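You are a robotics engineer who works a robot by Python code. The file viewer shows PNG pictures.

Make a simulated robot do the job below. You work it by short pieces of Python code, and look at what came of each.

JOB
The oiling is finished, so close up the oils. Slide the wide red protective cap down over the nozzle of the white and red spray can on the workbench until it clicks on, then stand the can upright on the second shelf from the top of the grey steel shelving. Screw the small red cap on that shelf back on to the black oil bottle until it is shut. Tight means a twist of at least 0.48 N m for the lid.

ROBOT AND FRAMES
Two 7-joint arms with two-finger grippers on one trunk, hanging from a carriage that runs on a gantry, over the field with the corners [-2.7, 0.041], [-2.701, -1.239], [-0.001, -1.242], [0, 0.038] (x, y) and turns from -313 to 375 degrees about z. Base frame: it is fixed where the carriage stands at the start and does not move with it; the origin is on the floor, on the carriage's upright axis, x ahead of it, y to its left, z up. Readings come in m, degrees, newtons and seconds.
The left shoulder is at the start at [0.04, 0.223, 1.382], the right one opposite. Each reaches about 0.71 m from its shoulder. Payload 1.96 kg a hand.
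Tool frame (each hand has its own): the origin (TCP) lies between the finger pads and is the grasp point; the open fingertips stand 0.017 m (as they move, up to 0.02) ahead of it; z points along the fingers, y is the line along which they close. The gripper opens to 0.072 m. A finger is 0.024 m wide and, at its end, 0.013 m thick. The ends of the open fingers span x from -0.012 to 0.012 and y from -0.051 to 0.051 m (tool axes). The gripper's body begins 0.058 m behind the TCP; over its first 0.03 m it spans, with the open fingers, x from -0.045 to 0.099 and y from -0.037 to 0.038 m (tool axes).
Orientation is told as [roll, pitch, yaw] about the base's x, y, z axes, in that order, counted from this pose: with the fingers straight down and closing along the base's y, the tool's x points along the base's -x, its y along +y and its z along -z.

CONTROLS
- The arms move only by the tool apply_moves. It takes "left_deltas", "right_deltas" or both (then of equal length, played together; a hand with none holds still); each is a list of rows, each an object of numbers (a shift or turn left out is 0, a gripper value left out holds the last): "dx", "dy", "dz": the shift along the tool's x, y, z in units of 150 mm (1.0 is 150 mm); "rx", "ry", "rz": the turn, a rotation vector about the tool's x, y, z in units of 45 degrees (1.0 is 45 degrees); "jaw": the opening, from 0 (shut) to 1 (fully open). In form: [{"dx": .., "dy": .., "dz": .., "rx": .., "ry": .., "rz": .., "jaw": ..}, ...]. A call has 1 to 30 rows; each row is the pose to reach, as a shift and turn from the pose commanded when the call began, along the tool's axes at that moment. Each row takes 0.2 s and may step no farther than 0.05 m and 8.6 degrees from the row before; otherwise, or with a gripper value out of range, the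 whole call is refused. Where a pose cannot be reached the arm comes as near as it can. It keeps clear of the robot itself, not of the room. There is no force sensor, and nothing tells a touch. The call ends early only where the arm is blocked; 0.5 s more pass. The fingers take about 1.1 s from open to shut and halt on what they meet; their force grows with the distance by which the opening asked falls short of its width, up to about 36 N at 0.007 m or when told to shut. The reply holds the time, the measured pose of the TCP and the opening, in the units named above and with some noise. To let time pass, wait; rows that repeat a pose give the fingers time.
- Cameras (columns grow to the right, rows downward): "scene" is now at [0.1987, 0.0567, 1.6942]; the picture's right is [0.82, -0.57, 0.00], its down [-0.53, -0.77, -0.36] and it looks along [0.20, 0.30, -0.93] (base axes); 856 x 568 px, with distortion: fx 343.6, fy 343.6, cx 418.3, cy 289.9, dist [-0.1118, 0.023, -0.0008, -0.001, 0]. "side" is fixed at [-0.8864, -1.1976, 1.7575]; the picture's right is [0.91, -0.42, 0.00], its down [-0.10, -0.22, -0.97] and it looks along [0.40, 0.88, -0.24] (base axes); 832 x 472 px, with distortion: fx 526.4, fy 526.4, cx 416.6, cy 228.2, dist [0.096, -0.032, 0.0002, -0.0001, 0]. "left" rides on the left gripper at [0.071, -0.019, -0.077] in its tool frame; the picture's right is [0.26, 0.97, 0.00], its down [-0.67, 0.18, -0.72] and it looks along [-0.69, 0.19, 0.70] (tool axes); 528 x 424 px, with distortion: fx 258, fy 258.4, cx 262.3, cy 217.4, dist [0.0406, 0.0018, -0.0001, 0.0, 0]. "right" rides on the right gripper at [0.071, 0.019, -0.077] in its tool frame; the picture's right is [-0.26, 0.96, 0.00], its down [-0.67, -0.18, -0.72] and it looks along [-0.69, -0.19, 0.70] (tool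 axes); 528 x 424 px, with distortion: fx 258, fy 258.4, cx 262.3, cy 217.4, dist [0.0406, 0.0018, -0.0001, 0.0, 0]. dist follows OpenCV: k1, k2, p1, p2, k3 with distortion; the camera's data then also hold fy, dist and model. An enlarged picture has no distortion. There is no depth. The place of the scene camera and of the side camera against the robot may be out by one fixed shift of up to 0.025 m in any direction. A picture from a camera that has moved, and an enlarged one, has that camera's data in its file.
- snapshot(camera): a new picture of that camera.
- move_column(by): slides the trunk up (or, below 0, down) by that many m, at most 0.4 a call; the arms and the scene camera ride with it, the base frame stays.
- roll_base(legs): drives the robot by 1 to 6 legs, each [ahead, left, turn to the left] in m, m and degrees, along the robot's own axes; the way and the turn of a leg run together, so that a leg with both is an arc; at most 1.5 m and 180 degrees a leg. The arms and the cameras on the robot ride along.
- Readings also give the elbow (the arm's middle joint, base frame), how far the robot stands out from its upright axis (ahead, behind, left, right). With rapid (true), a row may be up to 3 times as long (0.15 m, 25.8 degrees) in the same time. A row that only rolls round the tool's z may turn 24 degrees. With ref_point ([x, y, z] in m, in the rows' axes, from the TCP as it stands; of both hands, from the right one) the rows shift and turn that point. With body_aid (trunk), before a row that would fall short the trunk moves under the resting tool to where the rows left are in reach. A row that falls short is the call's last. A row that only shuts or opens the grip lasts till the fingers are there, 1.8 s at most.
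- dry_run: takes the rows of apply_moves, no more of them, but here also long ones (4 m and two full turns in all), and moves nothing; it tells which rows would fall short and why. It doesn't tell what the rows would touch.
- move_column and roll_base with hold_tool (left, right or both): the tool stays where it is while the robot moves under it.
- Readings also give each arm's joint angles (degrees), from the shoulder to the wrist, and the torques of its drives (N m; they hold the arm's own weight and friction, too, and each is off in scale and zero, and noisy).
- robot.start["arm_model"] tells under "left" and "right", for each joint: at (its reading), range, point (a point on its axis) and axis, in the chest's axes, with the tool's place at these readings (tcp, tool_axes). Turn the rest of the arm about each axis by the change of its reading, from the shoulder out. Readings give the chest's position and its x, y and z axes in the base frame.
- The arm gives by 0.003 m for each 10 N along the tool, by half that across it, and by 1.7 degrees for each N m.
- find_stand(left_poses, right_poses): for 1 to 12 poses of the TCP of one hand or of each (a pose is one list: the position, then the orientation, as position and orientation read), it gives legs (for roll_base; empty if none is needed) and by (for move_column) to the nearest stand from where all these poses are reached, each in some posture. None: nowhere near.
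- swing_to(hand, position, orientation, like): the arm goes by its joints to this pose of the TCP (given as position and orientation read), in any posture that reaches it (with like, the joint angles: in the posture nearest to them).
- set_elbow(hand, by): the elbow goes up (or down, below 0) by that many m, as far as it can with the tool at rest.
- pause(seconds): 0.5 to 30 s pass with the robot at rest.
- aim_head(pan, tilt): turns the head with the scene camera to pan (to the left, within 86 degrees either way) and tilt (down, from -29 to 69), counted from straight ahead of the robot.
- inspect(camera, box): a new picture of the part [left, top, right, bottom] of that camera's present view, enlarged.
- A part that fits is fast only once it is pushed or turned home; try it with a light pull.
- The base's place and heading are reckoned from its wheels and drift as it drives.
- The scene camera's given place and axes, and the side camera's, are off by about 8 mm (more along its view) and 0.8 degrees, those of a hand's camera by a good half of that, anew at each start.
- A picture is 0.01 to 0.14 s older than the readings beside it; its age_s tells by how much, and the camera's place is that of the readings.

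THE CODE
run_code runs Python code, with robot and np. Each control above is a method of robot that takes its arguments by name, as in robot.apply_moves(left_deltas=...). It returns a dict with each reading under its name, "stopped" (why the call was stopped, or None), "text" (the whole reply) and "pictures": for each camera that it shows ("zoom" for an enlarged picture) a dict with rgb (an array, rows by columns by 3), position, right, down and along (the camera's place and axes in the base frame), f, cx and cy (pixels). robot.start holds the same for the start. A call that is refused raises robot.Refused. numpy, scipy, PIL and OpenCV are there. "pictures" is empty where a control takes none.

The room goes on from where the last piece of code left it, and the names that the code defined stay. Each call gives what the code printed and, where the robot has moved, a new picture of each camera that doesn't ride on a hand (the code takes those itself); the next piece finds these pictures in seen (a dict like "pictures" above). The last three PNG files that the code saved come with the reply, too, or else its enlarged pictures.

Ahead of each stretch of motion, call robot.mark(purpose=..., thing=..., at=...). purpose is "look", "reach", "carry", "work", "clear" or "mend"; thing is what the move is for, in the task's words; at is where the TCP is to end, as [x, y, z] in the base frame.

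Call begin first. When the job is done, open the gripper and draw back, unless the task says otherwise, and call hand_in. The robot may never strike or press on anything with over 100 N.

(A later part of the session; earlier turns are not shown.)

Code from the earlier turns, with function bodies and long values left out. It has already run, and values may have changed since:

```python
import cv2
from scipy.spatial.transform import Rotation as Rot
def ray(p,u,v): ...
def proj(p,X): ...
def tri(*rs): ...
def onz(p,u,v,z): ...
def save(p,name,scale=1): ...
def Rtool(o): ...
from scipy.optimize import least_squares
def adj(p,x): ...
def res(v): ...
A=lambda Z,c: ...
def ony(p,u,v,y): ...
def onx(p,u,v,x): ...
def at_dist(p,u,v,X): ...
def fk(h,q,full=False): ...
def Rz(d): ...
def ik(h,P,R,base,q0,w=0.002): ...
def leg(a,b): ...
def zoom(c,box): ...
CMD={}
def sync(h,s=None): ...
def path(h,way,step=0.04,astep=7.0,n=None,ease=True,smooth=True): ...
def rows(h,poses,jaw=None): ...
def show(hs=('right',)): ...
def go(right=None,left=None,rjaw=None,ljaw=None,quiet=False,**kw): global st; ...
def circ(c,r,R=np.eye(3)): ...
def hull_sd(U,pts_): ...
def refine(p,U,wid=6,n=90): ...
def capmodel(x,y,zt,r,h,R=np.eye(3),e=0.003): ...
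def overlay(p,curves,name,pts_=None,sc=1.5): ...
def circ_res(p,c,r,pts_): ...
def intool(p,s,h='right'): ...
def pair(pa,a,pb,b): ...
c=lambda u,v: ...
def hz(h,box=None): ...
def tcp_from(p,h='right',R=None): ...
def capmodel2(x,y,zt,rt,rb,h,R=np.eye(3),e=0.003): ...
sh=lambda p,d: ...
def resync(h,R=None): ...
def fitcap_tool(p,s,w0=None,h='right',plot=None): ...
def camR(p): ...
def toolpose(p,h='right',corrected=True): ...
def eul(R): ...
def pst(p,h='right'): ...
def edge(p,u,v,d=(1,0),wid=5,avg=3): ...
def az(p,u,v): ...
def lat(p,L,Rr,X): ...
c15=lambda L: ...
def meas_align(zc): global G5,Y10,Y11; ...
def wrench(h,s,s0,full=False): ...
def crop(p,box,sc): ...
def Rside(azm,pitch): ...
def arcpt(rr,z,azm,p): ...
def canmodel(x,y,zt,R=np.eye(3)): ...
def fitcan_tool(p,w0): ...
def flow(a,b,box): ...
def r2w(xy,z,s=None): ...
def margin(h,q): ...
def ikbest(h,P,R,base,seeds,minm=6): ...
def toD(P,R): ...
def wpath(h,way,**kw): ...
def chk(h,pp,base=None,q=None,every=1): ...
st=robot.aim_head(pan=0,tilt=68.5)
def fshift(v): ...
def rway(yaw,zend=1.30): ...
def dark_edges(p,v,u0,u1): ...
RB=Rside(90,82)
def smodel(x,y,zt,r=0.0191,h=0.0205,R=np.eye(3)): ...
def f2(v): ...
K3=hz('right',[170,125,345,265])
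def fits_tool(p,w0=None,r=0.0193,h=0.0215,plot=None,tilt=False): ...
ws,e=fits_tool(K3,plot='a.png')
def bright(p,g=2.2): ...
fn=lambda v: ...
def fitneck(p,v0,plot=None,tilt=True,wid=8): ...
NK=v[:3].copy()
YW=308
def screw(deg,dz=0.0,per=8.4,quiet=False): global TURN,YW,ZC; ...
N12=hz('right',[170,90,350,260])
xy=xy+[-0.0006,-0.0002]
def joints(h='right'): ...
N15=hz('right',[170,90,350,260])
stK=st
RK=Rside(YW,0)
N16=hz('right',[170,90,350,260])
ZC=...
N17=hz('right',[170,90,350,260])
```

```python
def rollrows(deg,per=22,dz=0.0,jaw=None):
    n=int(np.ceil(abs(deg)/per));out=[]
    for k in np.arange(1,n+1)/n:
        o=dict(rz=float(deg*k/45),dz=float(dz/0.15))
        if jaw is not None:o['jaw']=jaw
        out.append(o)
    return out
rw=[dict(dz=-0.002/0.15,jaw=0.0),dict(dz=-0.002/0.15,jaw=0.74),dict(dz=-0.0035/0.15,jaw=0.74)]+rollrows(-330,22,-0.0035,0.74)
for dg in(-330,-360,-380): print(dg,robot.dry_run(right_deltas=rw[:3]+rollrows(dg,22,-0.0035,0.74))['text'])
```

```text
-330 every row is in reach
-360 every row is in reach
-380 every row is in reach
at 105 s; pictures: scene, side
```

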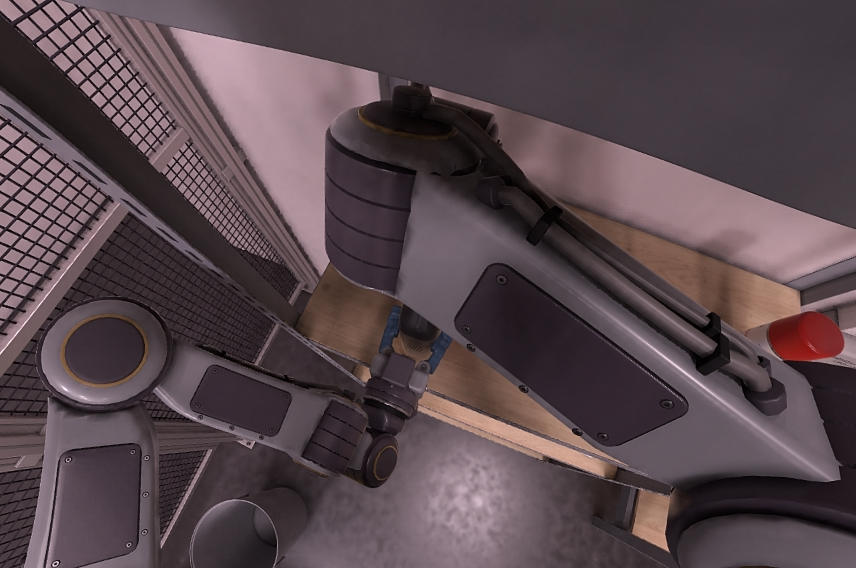

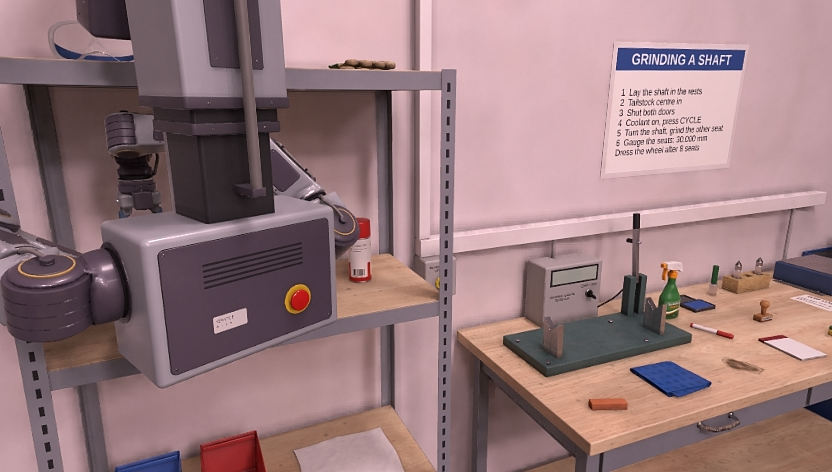

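```python
robot.mark(purpose='work',thing='screw the small red cap on to the black oil bottle (regrip)',at=[NK[0],NK[1],1.461])
rw=[dict(dz=-0.002/0.15,jaw=0.0),dict(dz=-0.002/0.15,jaw=0.78),dict(dz=-0.0035/0.15,jaw=0.78)]+rollrows(-360,20,-0.0035,0.78)
st=robot.apply_moves(right_deltas=rw);ZC+=0.0035;YW+=360;CMD['right']=(np.r_[xy,ZC],Rside(YW,0));show(('right','left'));joints()
N18=hz('right',[150,90,370,270]);print(pst(N18));w,e=fits_tool(N18,[0,0,0.002,0,0],plot='a.png',tilt=True);print(w[:3],np.degrees(w[3:]),e)
save(bright(zoom('scene',[390,240,470,330]),1.6),'b.png')
```

```text
t 110.6 stopped None chest [-0.8289, -0.3358, 1.4829]
right [-0.9662, 0.0454, 1.4594] [0.1, -0.1, -76.2] gap 0.0564 q [154.3, -15.7, 21.5, 79.2, -12.0, -71.1, -134.3] tq [10.3, 4.37, -0.71, -5.56, -0.12, 0.01, -0.04] elbow [-0.7639, -0.1236, 1.6938] cmd [-0.9665  0.0442  1.4606]
left [-0.9651, 0.0114, 1.3338] [0.3, -82.0, 89.8] gap 0.0565 q [103.8, 11.4, 55.3, 131.5, 22.6, 91.8, -34.1] tq [6.63, 1.87, 5.18, 0.05, -0.82, 0.74, -0.16] elbow [-1.1751, -0.1546, 1.53] cmd [-0.9648  0.01    1.3335]
[154.3, -15.7, 21.5, 79.2, -12.0, -71.1, -134.3] elbow [-0.761 -0.124  1.695] j5 [-0.909  0.013  1.656] ["right joints allow a turn about the tool's z of: [360.0, 0.0]"]
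{'right_position': array([-0.9668,  0.0447,  1.4606]), 'right_orientation': array([  0.3436,  -0.2959, -76.1931])}
[-0.0006 -0.0004  0.0014] [-1.2576  3.3484] 0.2832811324038005
at 111 s; pictures: scene, side, a.png, b.png
```

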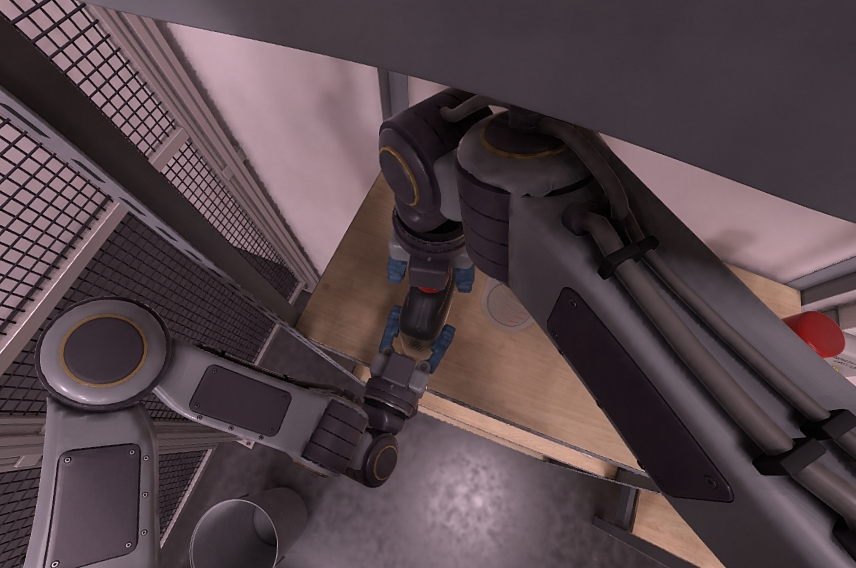

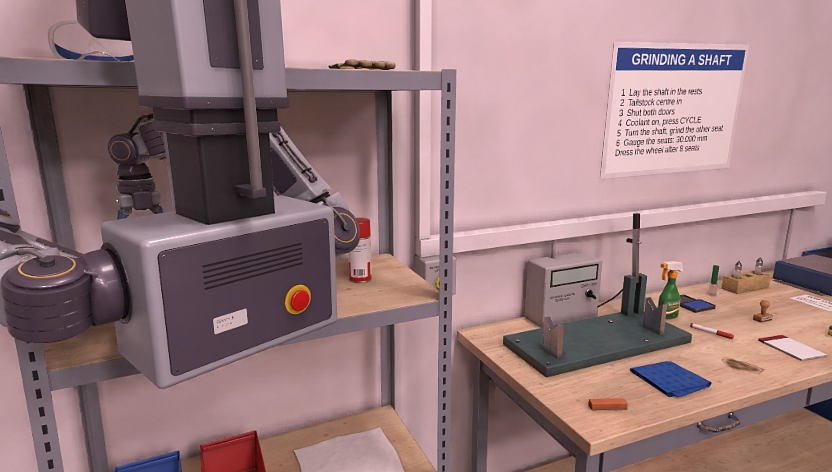

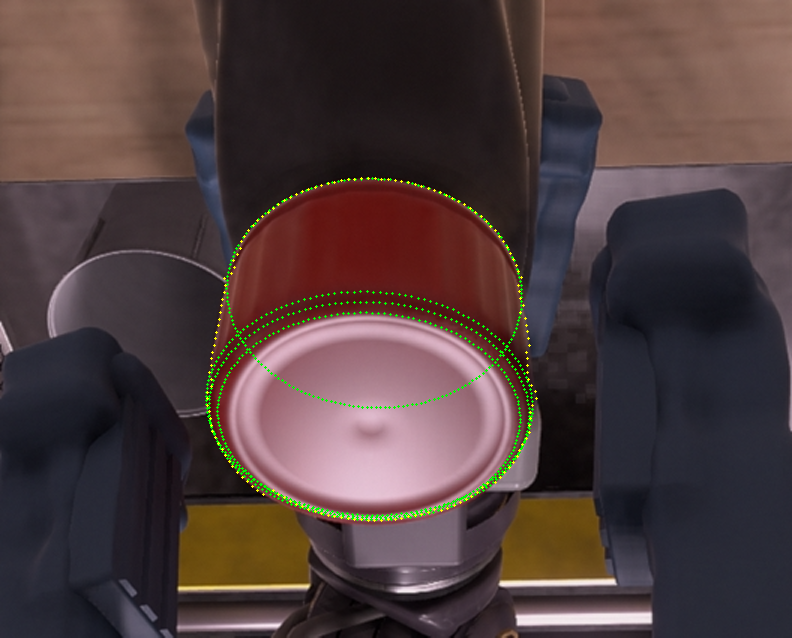

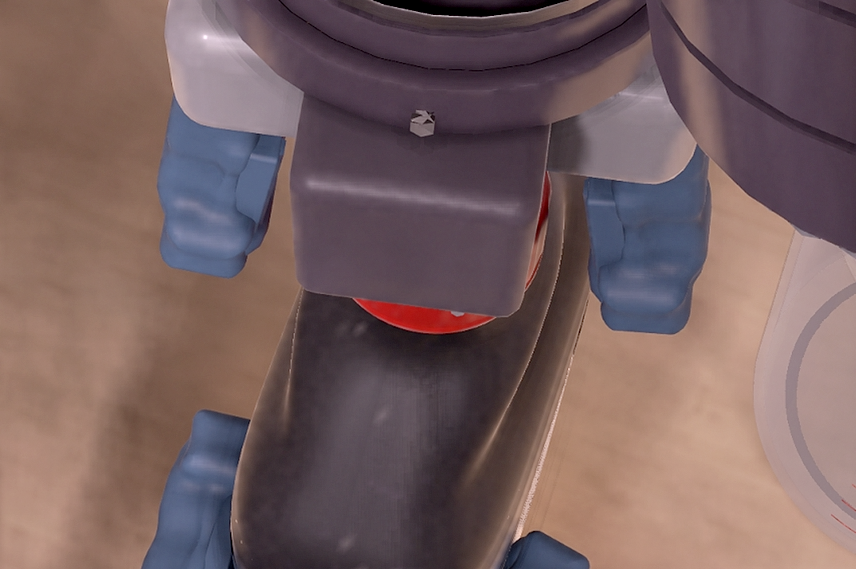

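```python
N19=hz('right',[195,130,310,250]);Nb=dict(N19,rgb=bright(N19,1.6))
w,e=fits_tool(Nb,w,plot='a.png',tilt=True);print(w[:3],np.degrees(w[3:]),e)
for nm,p in(('held N17',N17),('held N12',N12),('K3',K3)):
    w_,e=fits_tool(dict(p,rgb=bright(p,1.6)),ws,tilt=True);print(nm,w_[:3],np.degrees(w_[3:]),e)
N20=hz('left',[170,220,330,350]);save(bright(N20),'b.png',1.5)
```

```text
[-0.0008 -0.0002  0.0014] [-0.3656  3.4457] 0.5710343338165984
held N17 [ 0.0017 -0.0006 -0.0001] [ 1.4161 -4.6166] 0.5485458235605591
held N12 [ 0.0028 -0.0003 -0.0001] [ 2.2003 -8.8577] 0.5745229547513304
K3 [ 0.0003 -0.001  -0.    ] [-0.1739  0.3232] 0.28674202781461133
at 111 s; pictures: a.png, b.png
```

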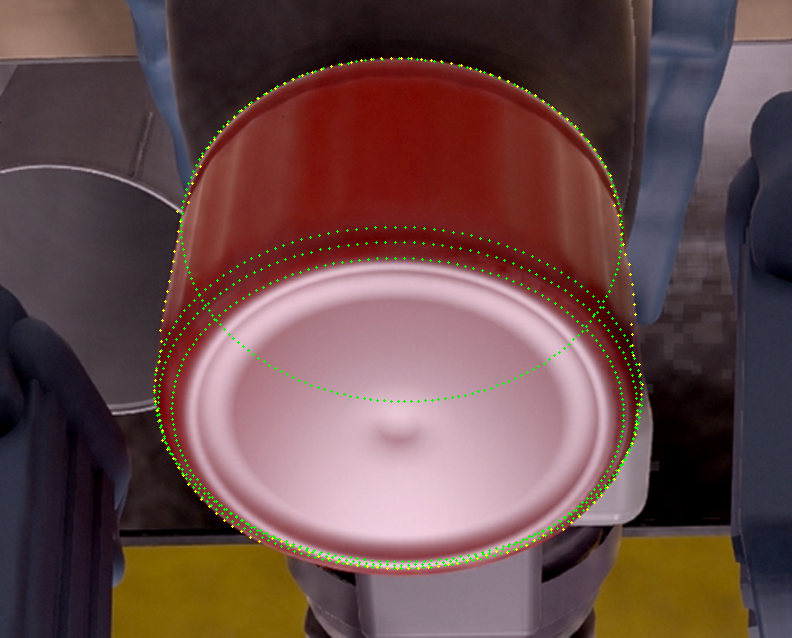

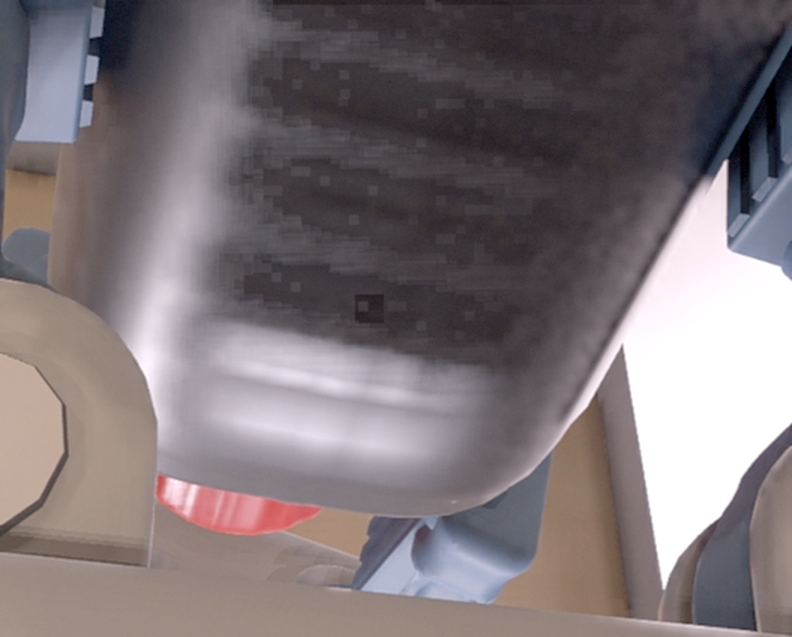

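```python
def fitpts(p,P):
    T=intool(p,pst(p));mod=lambda w:smodel(w[0],w[1],w[2],0.0193,0.0215,Rot.from_rotvec([w[3],w[4],0]).as_matrix()@np.diag([1,-1,-1.]))
    s=least_squares(lambda w:hull_sd(proj(T,mod(w)),P),[0,0,0,0,0],x_scale=[1e-3]*3+[.02]*2);return s.x[:3],np.degrees(s.x[3:]),s.fun.round(1)
print('free',fitpts(N19,c15([(405,58),(300,78),(510,84),(196,172),(607,172),(154,395),(643,400),(400,574),(250,531),(550,535),(169,300),(634,300)])))
print('held N15',fitpts(N15,c15([(368,191),(290,207),(440,208),(218,275),(514,280),(185,420),(535,420),(368,566),(260,535),(465,535)])))
print('held K3',fitpts(K3,c15([(368,79),(280,98),(460,98),(190,180),(550,180),(153,360),(577,360),(368,522),(240,487),(490,485)])))
save(np.hstack([bright(N15,1.6),bright(hz('right',[170,90,350,260]),1.6)]),'a.png',1.3)
```

```text
free (array([-0.0004,  0.    ,  0.0013]), array([0.0163, 1.0913]), array([ 0.3, -0.3, -1.1,  0.5, -0.2,  0.8,  0.2,  1. , -1.3, -0.8, -0.1,
        1.3]))
held N15 (array([ 0.0013, -0.0006,  0.0003]), array([ 0.9752, -3.9388]), array([-0.2, -0.8,  0.1,  0.8,  1.1, -0.2, -0.2,  1.9, -0.5, -1.7]))
held K3 (array([ 0.    , -0.0008,  0.    ]), array([0.0996, 1.7915]), array([-0.4, -1.9,  0.1, -0.2,  1.5,  1.8,  1.2,  2.1, -0. , -3.9]))
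at 111 s; pictures: a.png
```

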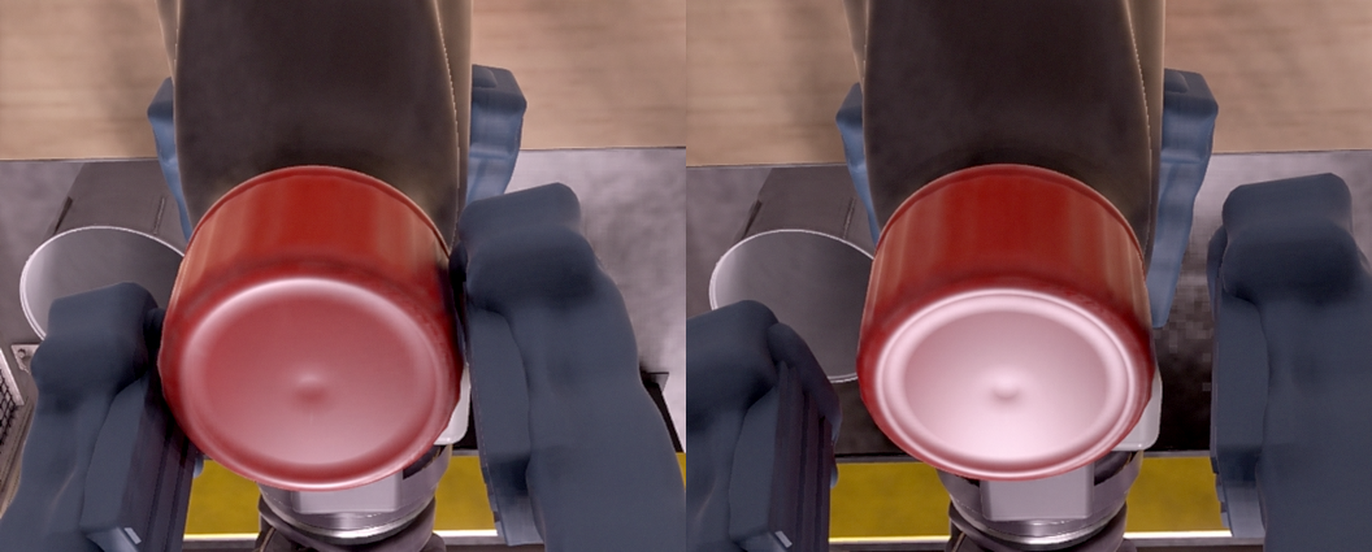

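```python
RK=Rside(YW,0);xy=xy+(RK@[-0.0003,0.0007,0])[:2]
go(right=[(np.r_[xy,ZC-0.0005],RK),(np.r_[xy,ZC-0.0005],RK)],rjaw=[0.66,0.0]);ZC-=0.0005;stI=st
N21=hz('right',[170,90,350,260])
go(right=[(np.r_[xy,ZC-0.0015],RK),(np.r_[xy,ZC-0.003],RK)]);ZC-=0.003;print('F',wrench('right',st,stI),pst(hz('right',[170,90,350,260])))
TURN=0
screw(84,-0.001);joints()
N22=hz('right',[170,90,350,260]);print(pst(N22));save(np.hstack([bright(N21,1.6),bright(N22,1.6)]),'a.png',1.3)
```

```text
t 111.9 stopped None chest [-0.8289, -0.3358, 1.4829]
right [-0.9652, 0.0447, 1.4593] [0.3, -0.3, -76.0] gap 0.0387 q [154.6, -15.7, 21.5, 79.6, -12.2, -71.0, -134.3] tq [9.76, 4.47, -0.53, -5.67, -0.01, -0.08, 0.0] elbow [-0.7584, -0.1255, 1.6932] cmd [-0.9657  0.0441  1.4601]
t 112.6 stopped None chest [-0.829, -0.3357, 1.483]
right [-0.9652, 0.0447, 1.4593] [0.3, -0.3, -76.0] gap 0.0387 q [154.6, -15.8, 21.4, 79.7, -12.2, -70.9, -134.3] tq [7.48, 3.21, -0.84, -3.49, 0.04, 0.25, 0.02] elbow [-0.7584, -0.1255, 1.6932] cmd [-0.9657  0.0441  1.4571]
F [-1.0475  1.4776 -8.2244] {'right_position': array([-0.9667,  0.0445,  1.4607]), 'right_orientation': array([  0.3235,  -0.3201, -76.1055])}
turn 84 zc 1.4561 pos [-0.9672, 0.0469, 1.4594] ori [0.0, -0.2, -159.9] lag 0.1 j7 -75.3 tq7 0.08 F [ 5.3 -2.4 -6.7] gap 0.0387 | L [-0.9635, 0.0112, 1.3339] 0.0565 tq [-0.61, -0.9, 1.49, 0.44] None
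[151.0, -11.3, 35.8, 78.3, 24.9, -70.1, -75.3] elbow [-0.753 -0.109  1.693] j5 [-0.928 -0.007  1.656] ["right joints allow a turn about the tool's z of: [290.0, -80.0]"]
{'right_position': array([-0.9659,  0.0469,  1.46  ]), 'right_orientation': array([   0.0994,   -0.1339, -159.7344])}
at 115 s; pictures: scene, side, a.png
```

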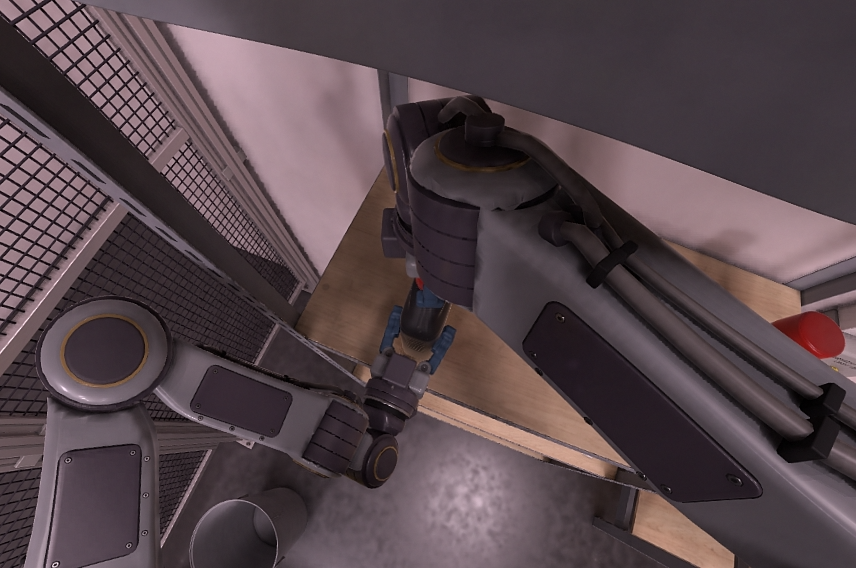

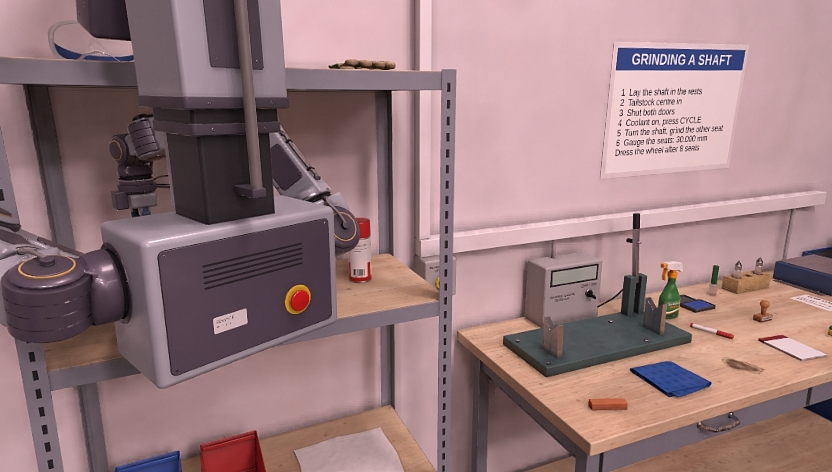

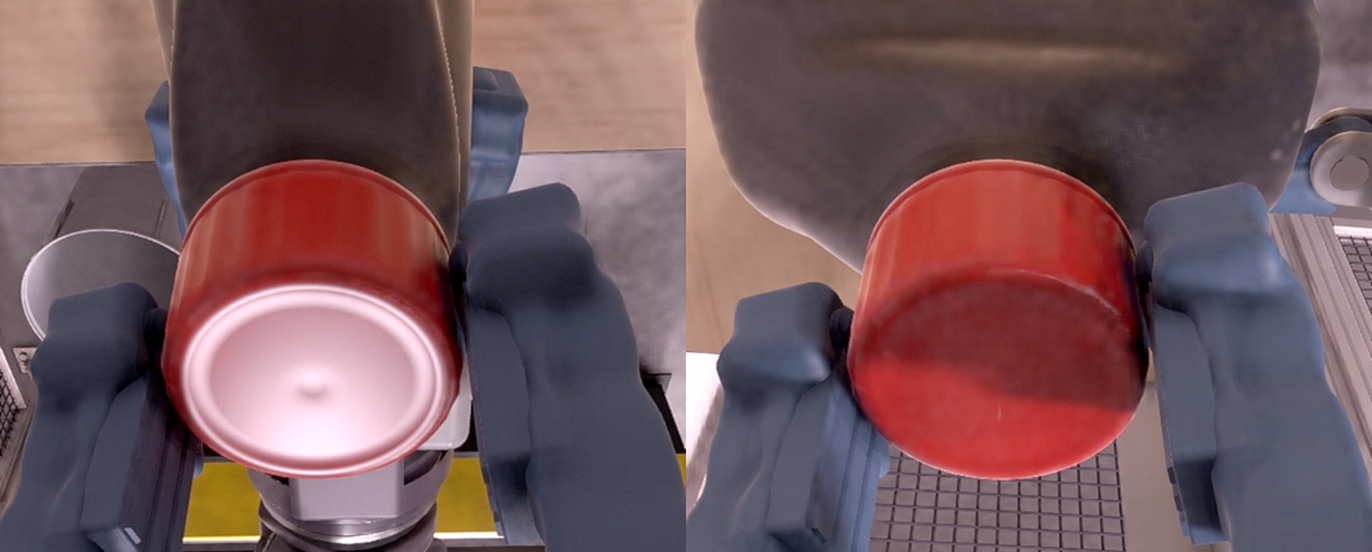

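```python
ECC=np.array([0.001,0,0]);CEN=xy+(Rside(284,0)@ECC)[:2]
def screw(deg,dz=0.0,per=8.4):
    global YW,ZC,TURN
    n=int(np.ceil(abs(deg)/per));f=np.arange(1,n+1)/n
    pr=[(np.r_[CEN,ZC+dz*k]-Rside(YW-deg*k,0)@ECC,Rside(YW-deg*k,0)) for k in f]
    go(right=pr,quiet=True);YW-=deg;ZC+=dz;TURN+=deg
    o=st['right_orientation'];zs_=[toolpose(hz('right',[170,90,350,260]))[0][2] for i in range(1)]
    print(f"turn {TURN} zc {ZC:.4f} pos {st['right_position']} zcam {zs_[0]:.4f} ori {o} lag {((o[2]-YW+180)%360-180):.1f} j7 {st['right_joint angles'][6]} tq {st['right_joint torques']} gap {st['right_finger_gap']} | L {st['left_position']} {st['left_finger_gap']} tq {st['left_joint torques'][3:]}",st['stopped'])
for i in range(3):
    screw(50,0)
    if st['right_joint torques'][6]>0.2 or st['stopped']:break
joints();N23=hz('right',[170,90,350,260]);save(np.hstack([bright(N22,1.6),bright(N23,1.6)]),'a.png',1.3)
```

```text
turn 134 zc 1.4561 pos [-0.9669, 0.0477, 1.4584] zcam 1.4594 ori [0.0, -0.3, 149.9] lag -0.1 j7 -37.9 tq [7.87, 2.7, 1.57, -1.79, 0.33, -0.89, 0.06] gap 0.0387 | L [-0.9647, 0.0102, 1.3332] 0.0565 tq [-0.93, -1.0, 1.33, 0.27] None
turn 184 zc 1.4561 pos [-0.9666, 0.0486, 1.4579] zcam 1.4591 ori [0.2, -0.1, 100.0] lag 0.0 j7 -3.9 tq [8.42, 2.28, 2.62, -2.78, 0.42, -1.04, 0.05] gap 0.0387 | L [-0.965, 0.0098, 1.3332] 0.0565 tq [-1.1, -0.99, 1.16, -0.03] None
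turn 234 zc 1.4561 pos [-0.9638, 0.048, 1.4568] zcam 1.4585 ori [0.3, -0.2, 50.0] lag 0.0 j7 42.7 tq [9.25, 3.27, 3.83, -3.57, -0.05, -1.09, 0.08] gap 0.0387 | L [-0.9649, 0.0096, 1.3341] 0.0565 tq [-0.77, -0.8, 0.97, -0.12] None
[140.6, -10.2, 52.7, 66.6, 70.1, -63.0, 42.7] elbow [-0.767 -0.079  1.668] j5 [-0.962 -0.015  1.662] ["right joints allow a turn about the tool's z of: [140.0, -190.0]"]
at 121 s; pictures: scene, side, a.png
```

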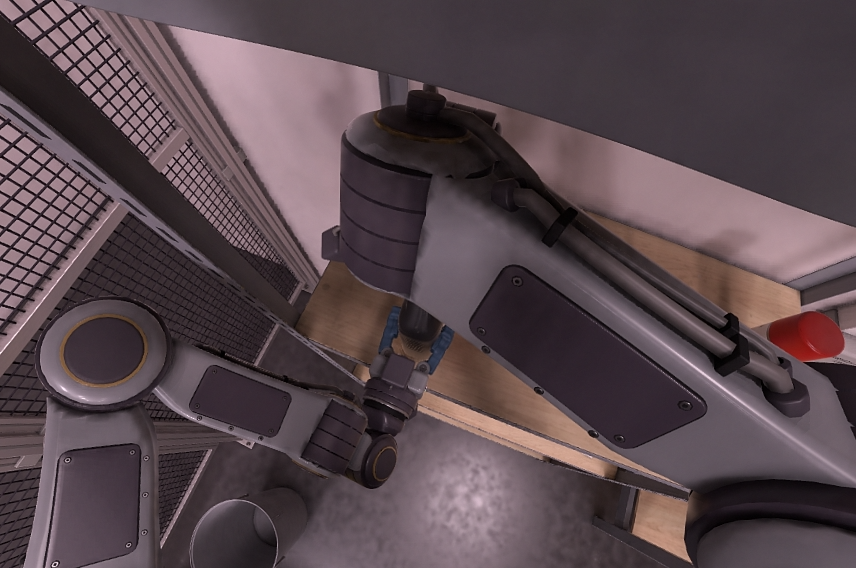

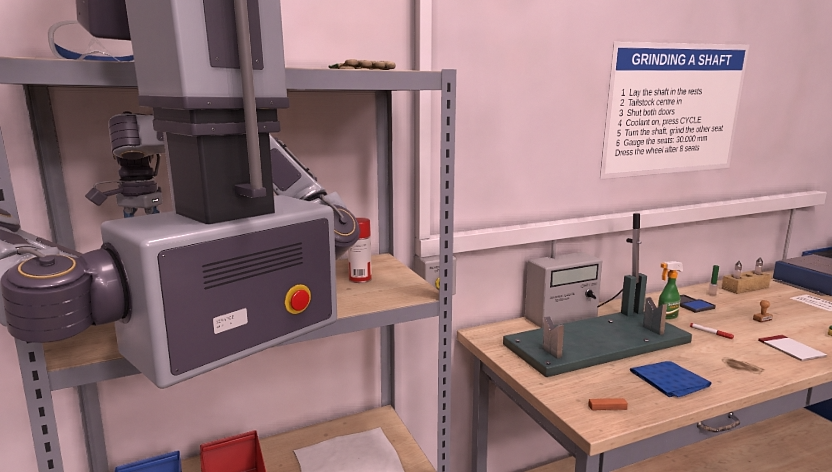

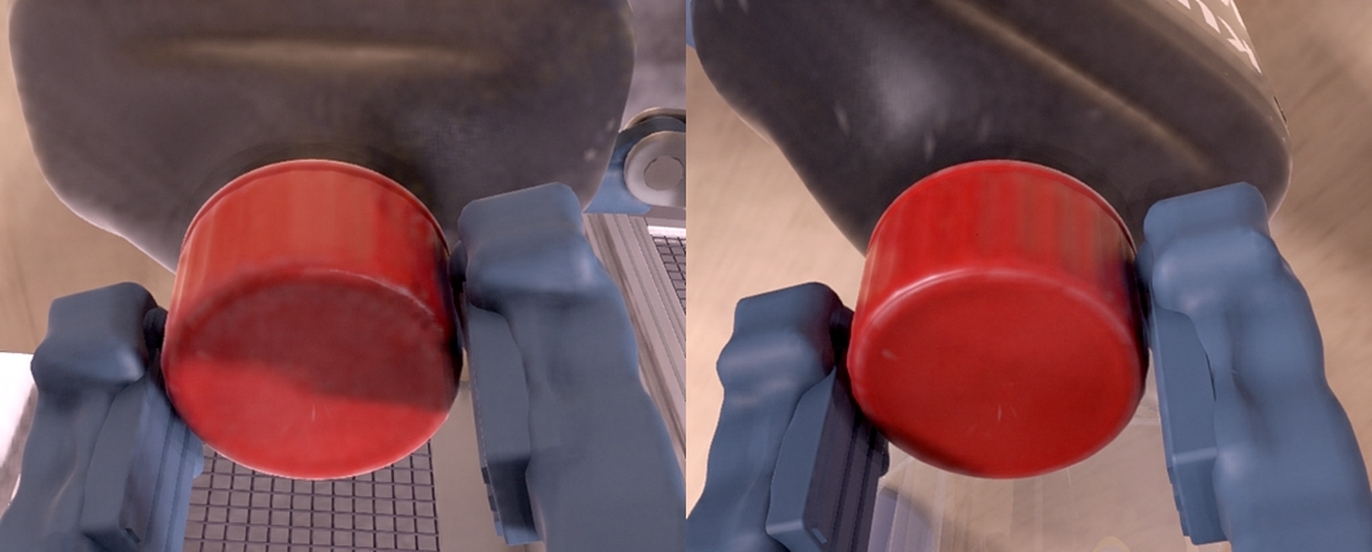

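```python
CEN=CEN+[0.0003,0.0013]
while st['right_joint angles'][6]<150 and st['right_joint torques'][6]<0.18 and st['stopped'] is None:
    screw(33 if st['right_joint angles'][6]<128 else 16,-0.0004)
joints();N24=hz('right',[170,90,350,260]);save(np.hstack([bright(N23,1.6),bright(N24,1.6)]),'a.png',1.3)
```

```text
turn 267 zc 1.4557 pos [-0.9635, 0.0479, 1.4563] zcam 1.4573 ori [0.1, -0.2, 18.7] lag 1.7 j7 74.9 tq [9.95, 2.99, 2.68, -4.71, 0.13, -0.12, 0.93] gap 0.0387 | L [-0.9651, 0.0099, 1.3342] 0.0565 tq [-0.6, -1.15, 1.38, -0.19] None
[141.1, -10.3, 51.7, 67.1, 68.7, -63.9, 74.9] elbow [-0.767 -0.081  1.669] j5 [-0.961 -0.014  1.661] ["right joints allow a turn about the tool's z of: [100.0, -190.0]"]
at 122 s; pictures: scene, side, a.png
```

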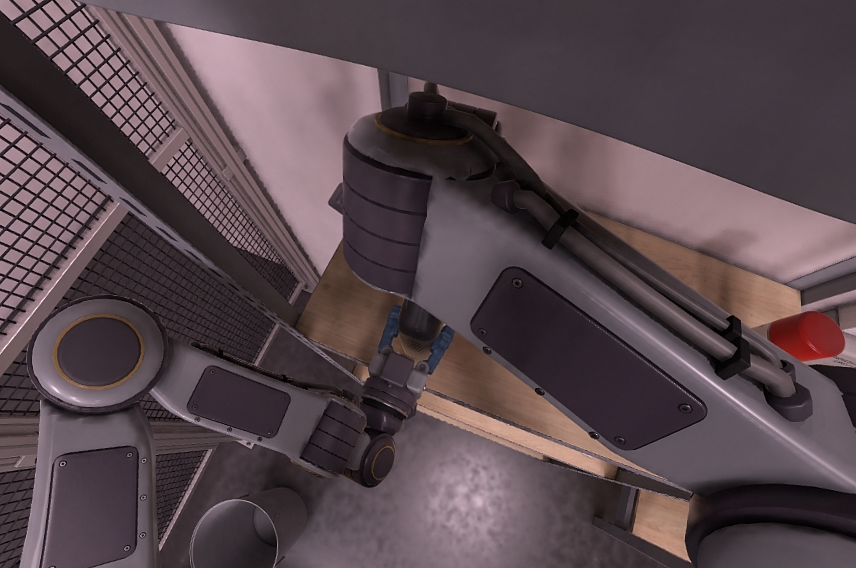

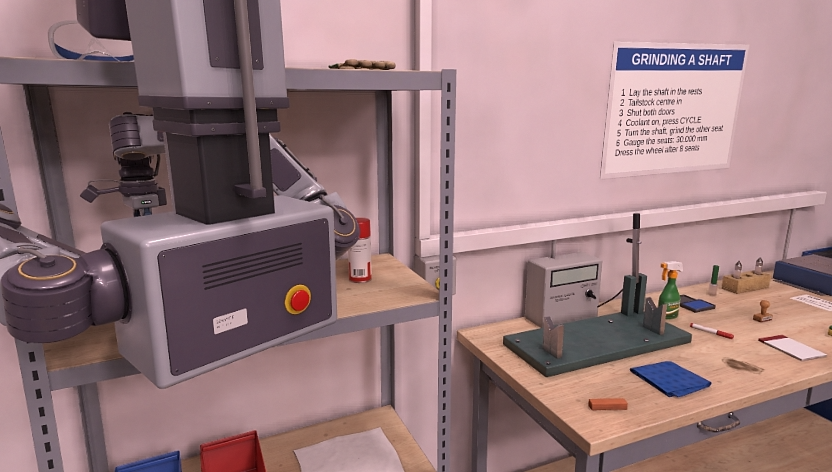

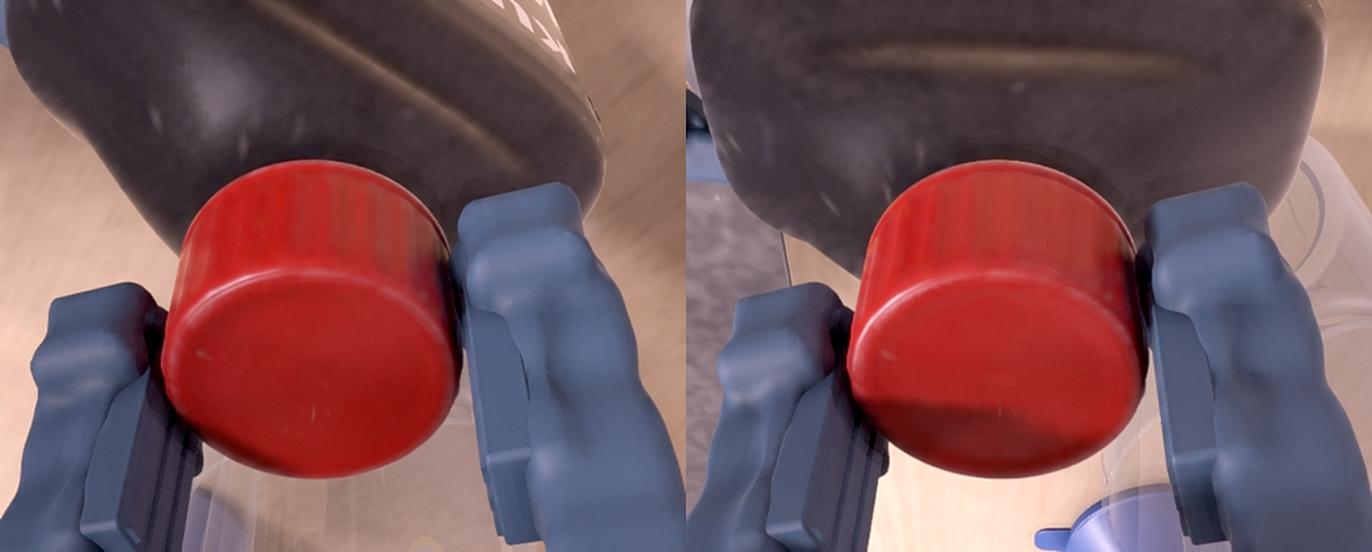

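```python
def enh(p,box,sc=3):
    a=p['rgb'][box[1]:box[3],box[0]:box[2]].astype(np.float32).sum(2);a=a/cv2.GaussianBlur(a,(0,0),8)
    return cv2.resize(np.clip((a-1)*900+128,0,255).astype(np.uint8),None,fx=sc,fy=sc,interpolation=cv2.INTER_CUBIC)
save(np.hstack([enh(p,(115,115,365,380),2) for p in(N22,N23,N24)]),'a.png')
N25=hz('right',[270,125,380,235]);N26=hz('right',[150,150,240,240]);save(np.hstack([bright(N26,2),bright(N25,2)]),'b.png',1.4)
save(np.hstack([bright(hz('left',[170,220,330,350])),bright(hz('left',[150,0,480,340]))]),'c.png',1.3);show(('left','right'))
```

```text
t 122.4 stopped None chest [-0.8306, -0.3354, 1.4831]
left [-0.9651, 0.0099, 1.3342] [-2.1, -81.9, 91.1] gap 0.0565 q [105.6, 10.8, 53.9, 132.0, 23.1, 90.8, -31.5] tq [8.0, -0.4, 6.19, -0.6, -1.15, 1.38, -0.19] elbow [-1.1695, -0.1546, 1.5388] cmd [-0.9648  0.01    1.3335]
right [-0.9635, 0.0479, 1.4563] [0.1, -0.2, 18.7] gap 0.0387 q [141.1, -10.3, 51.7, 67.1, 68.7, -63.9, 74.9] tq [9.95, 2.99, 2.68, -4.71, 0.13, -0.12, 0.93] elbow [-0.7675, -0.0814, 1.6671] cmd [-0.9647  0.0466  1.4557]
at 122 s; pictures: a.png, b.png, c.png
```

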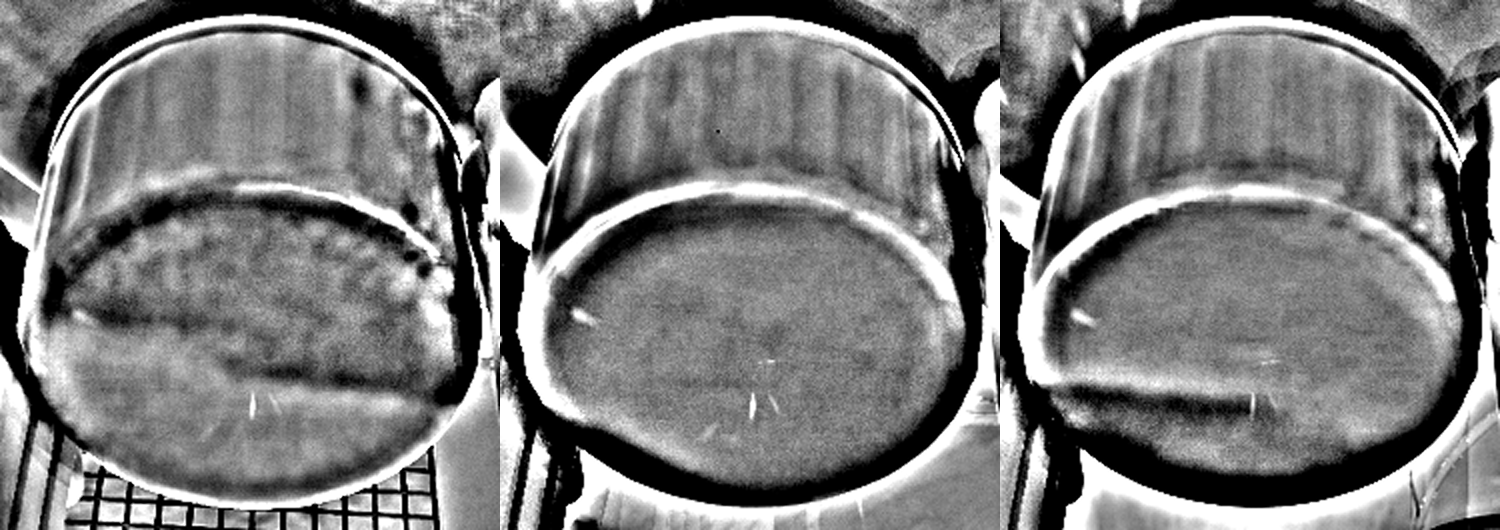

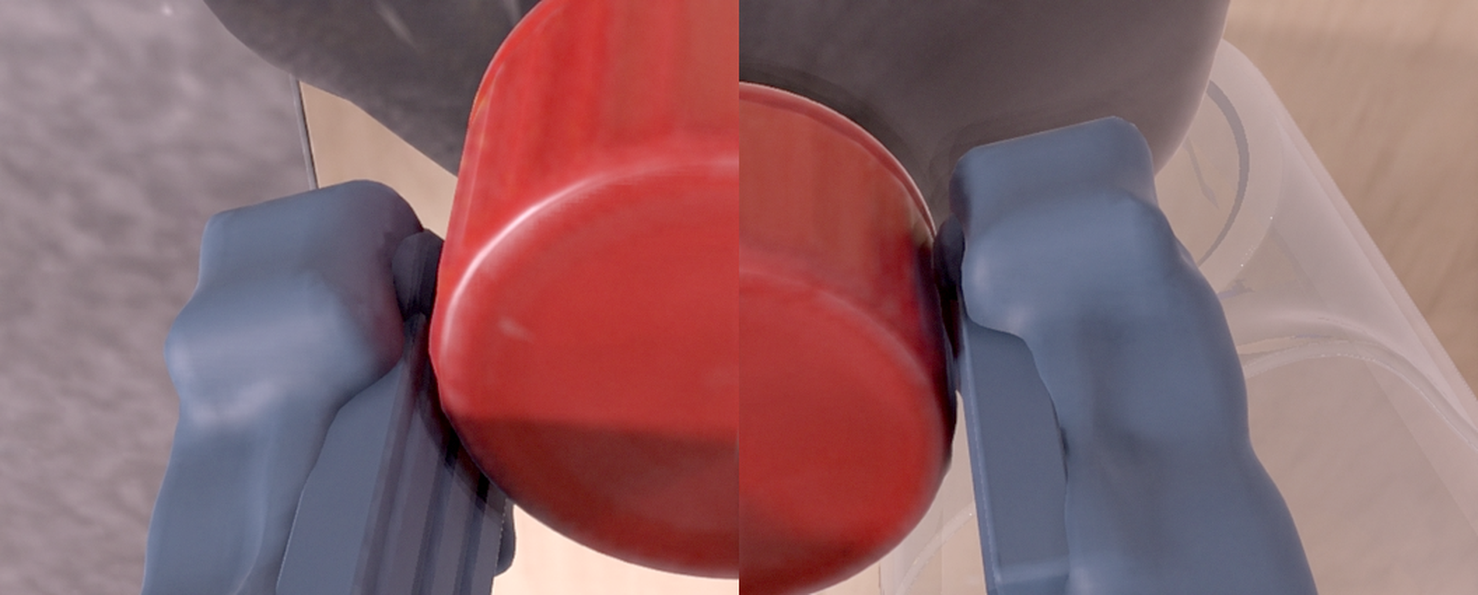

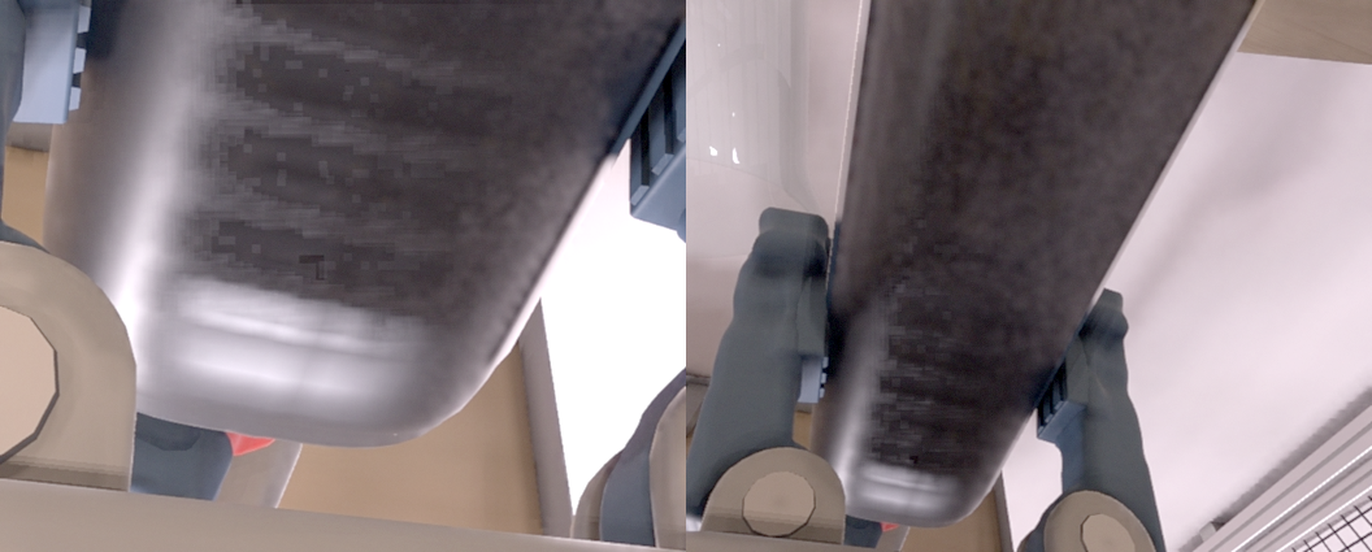

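```python
robot.mark(purpose='clear',thing='small red cap',at=[-0.82,-0.01,1.45])
a,RK=CMD['right'];ux=np.array([np.cos(np.radians(YW)),np.sin(np.radians(YW)),0])
pr=[(a,RK),(a+0.008*ux+[0,0,0.004],RK),(a+0.025*ux+[0,0,0.009],RK),(a+0.05*ux+[0,0,0.01],RK),(np.array([-0.885,0.055,1.464]),Rside(YW+6,0)),(np.array([-0.853,0.035,1.459]),Rside(YW+13,0)),(np.array([-0.83,0.012,1.453]),Rside(YW+20,0)),(np.array([-0.82,0.0,1.45]),Rside(YW+24,0))]
d=robot.dry_run(right_deltas=rows('right',pr,1.0));print(d['text'],YW)
if 'every row' in d['text']:
    go(right=pr,rjaw=[0.85]+[1.0]*7);joints();show(('left',))
C1=zoom('scene',[370,230,480,350]);save(bright(C1,1.6),'a.png');C2=hz('right');save(bright(C2,1.6),'b.png',1.5)
```

```text
every row is in reach 17
t 125.1 stopped None chest [-0.8304, -0.3354, 1.4831]
right [-0.819, 0.0006, 1.4512] [0.0, -0.1, 40.9] gap 0.0721 q [152.9, 25.7, 61.3, 115.7, 67.8, -50.8, 66.7] tq [7.88, 0.1, 3.75, -4.36, -0.11, -0.12, -0.02] elbow [-0.5997, -0.0667, 1.6953] cmd [-0.82  0.    1.45]
[152.9, 25.7, 61.3, 115.7, 67.8, -50.8, 66.7] elbow [-0.601 -0.066  1.696] j5 [-0.804 -0.049  1.668] ["right joints allow a turn about the tool's z of: [100.0, -250.0]"]
t 125.1 stopped None chest [-0.8304, -0.3354, 1.4831]
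left [-0.9645, 0.0101, 1.3343] [0.9, -81.9, 89.1] gap 0.0565 q [103.7, 11.6, 55.4, 131.6, 22.5, 91.8, -34.4] tq [6.83, 1.05, 4.77, -0.25, -0.87, 0.94, 0.06] elbow [-1.177, -0.1547, 1.5316] cmd [-0.9648  0.01    1.3335]
at 125 s; pictures: scene, side, a.png, b.png
```

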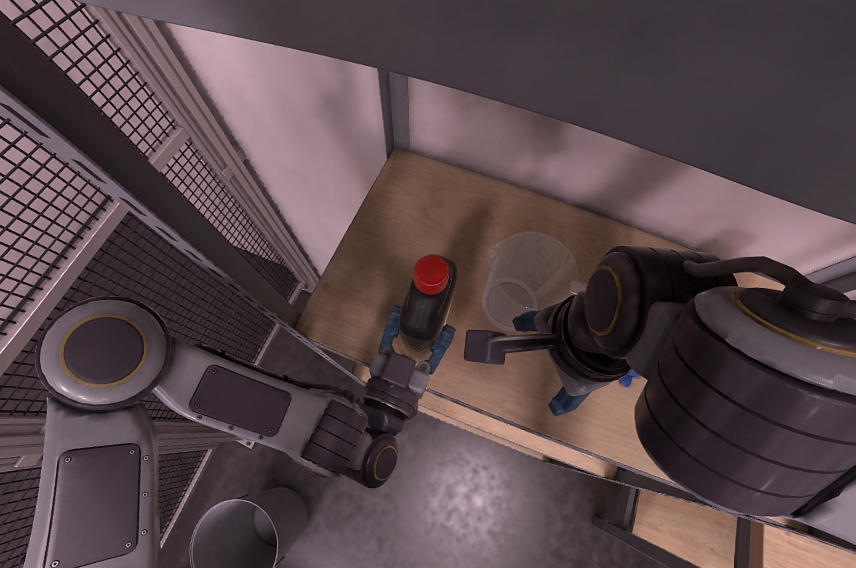

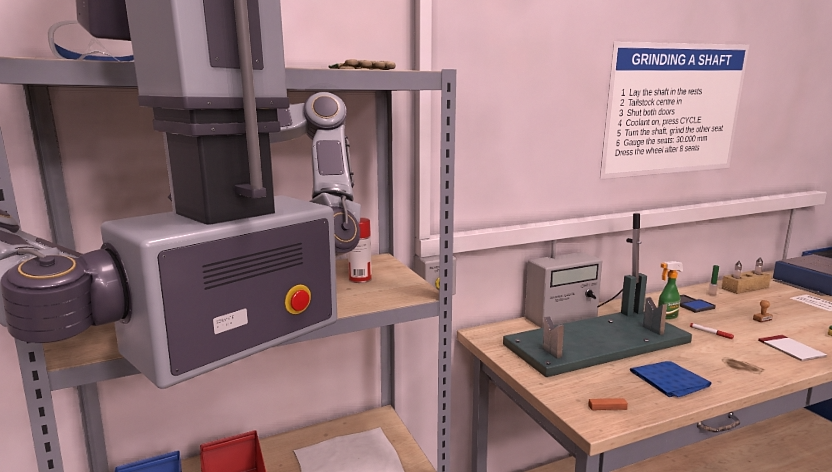

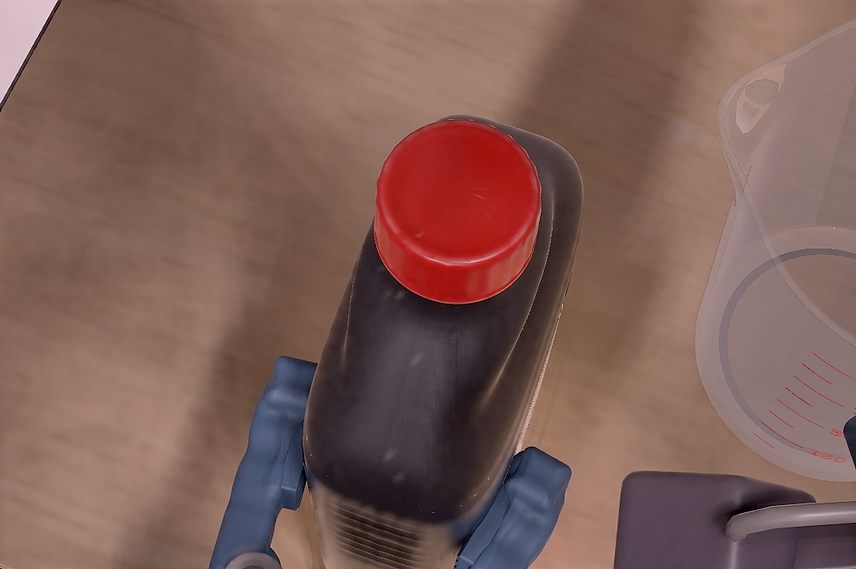

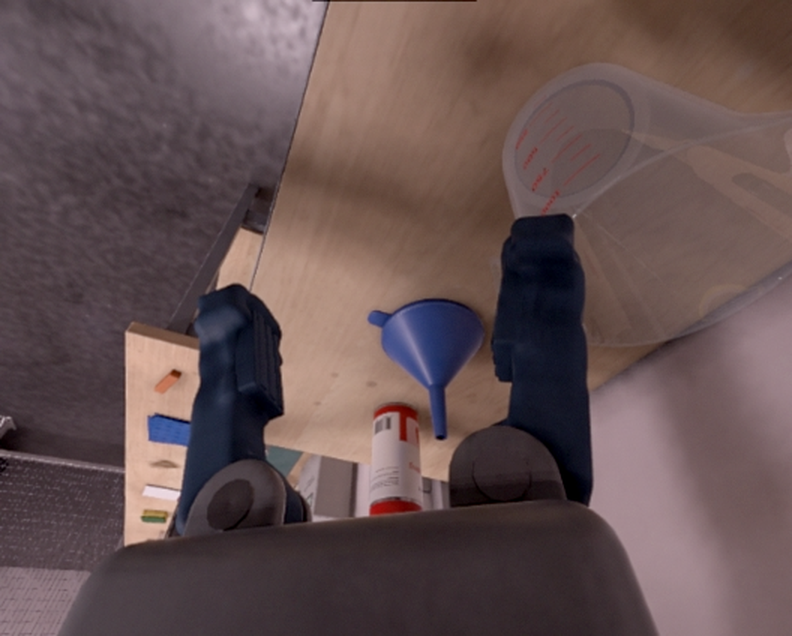

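```python
robot.mark(purpose='carry',thing='black oil bottle back to its place on the shelf',at=[-1.049,0.282,1.333])
a=CMD['left'][0].copy();LB7=hz('left',[150,0,480,340])
pl=[(a+[0,0,0.003],RB),(a+[-0.001,0.001,0.007],RB)]
keep=CMD['left'];CMD['left']=pl[-1]
pl+=path('left',[((-0.985,0.05,1.342),RB),((-1.015,0.145,1.342),RB),((-1.048,0.281,1.341),RB)],step=0.021);CMD['left']=keep
pl+=[(np.array([-1.048,0.2815,z]),RB) for z in (1.337,1.334,1.333)]
print(len(pl),robot.dry_run(left_deltas=rows('left',pl))['text'])
go(left=pl[:11]);joints('left');show(('right',))
LB8=hz('left',[150,0,480,340]);save(np.hstack([LB7['rgb'],LB8['rgb']]),'a.png')
```

```text
20 every row is in reach
t 127.9 stopped None chest [-0.8304, -0.3355, 1.4831]
left [-1.0239, 0.1767, 1.3423] [-0.3, -81.7, 90.2] gap 0.0565 q [119.3, -9.1, 26.0, 93.5, 2.6, 54.8, -16.0] tq [9.8, 4.09, 2.68, -4.61, -0.71, 1.4, -0.15] elbow [-1.089, -0.1451, 1.5872] cmd [-1.023   0.1778  1.3418]
[119.3, -9.1, 26.0, 93.5, 2.6, 54.8, -16.0] elbow [-1.091 -0.144  1.586] j5 [-1.04  -0.025  1.426] ["left joints allow a turn about the tool's z of: [180.0, -340.0]"]
t 127.9 stopped None chest [-0.8304, -0.3355, 1.4831]
right [-0.8189, 0.0004, 1.4512] [-0.2, 0.0, 41.0] gap 0.0721 q [152.9, 25.6, 61.3, 115.6, 67.8, -50.9, 66.5] tq [7.29, 0.33, 3.97, -4.05, -0.09, 0.04, 0.03] elbow [-0.5997, -0.0667, 1.6953] cmd [-0.82  0.    1.45]
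at 128 s; pictures: scene, side, a.png
```

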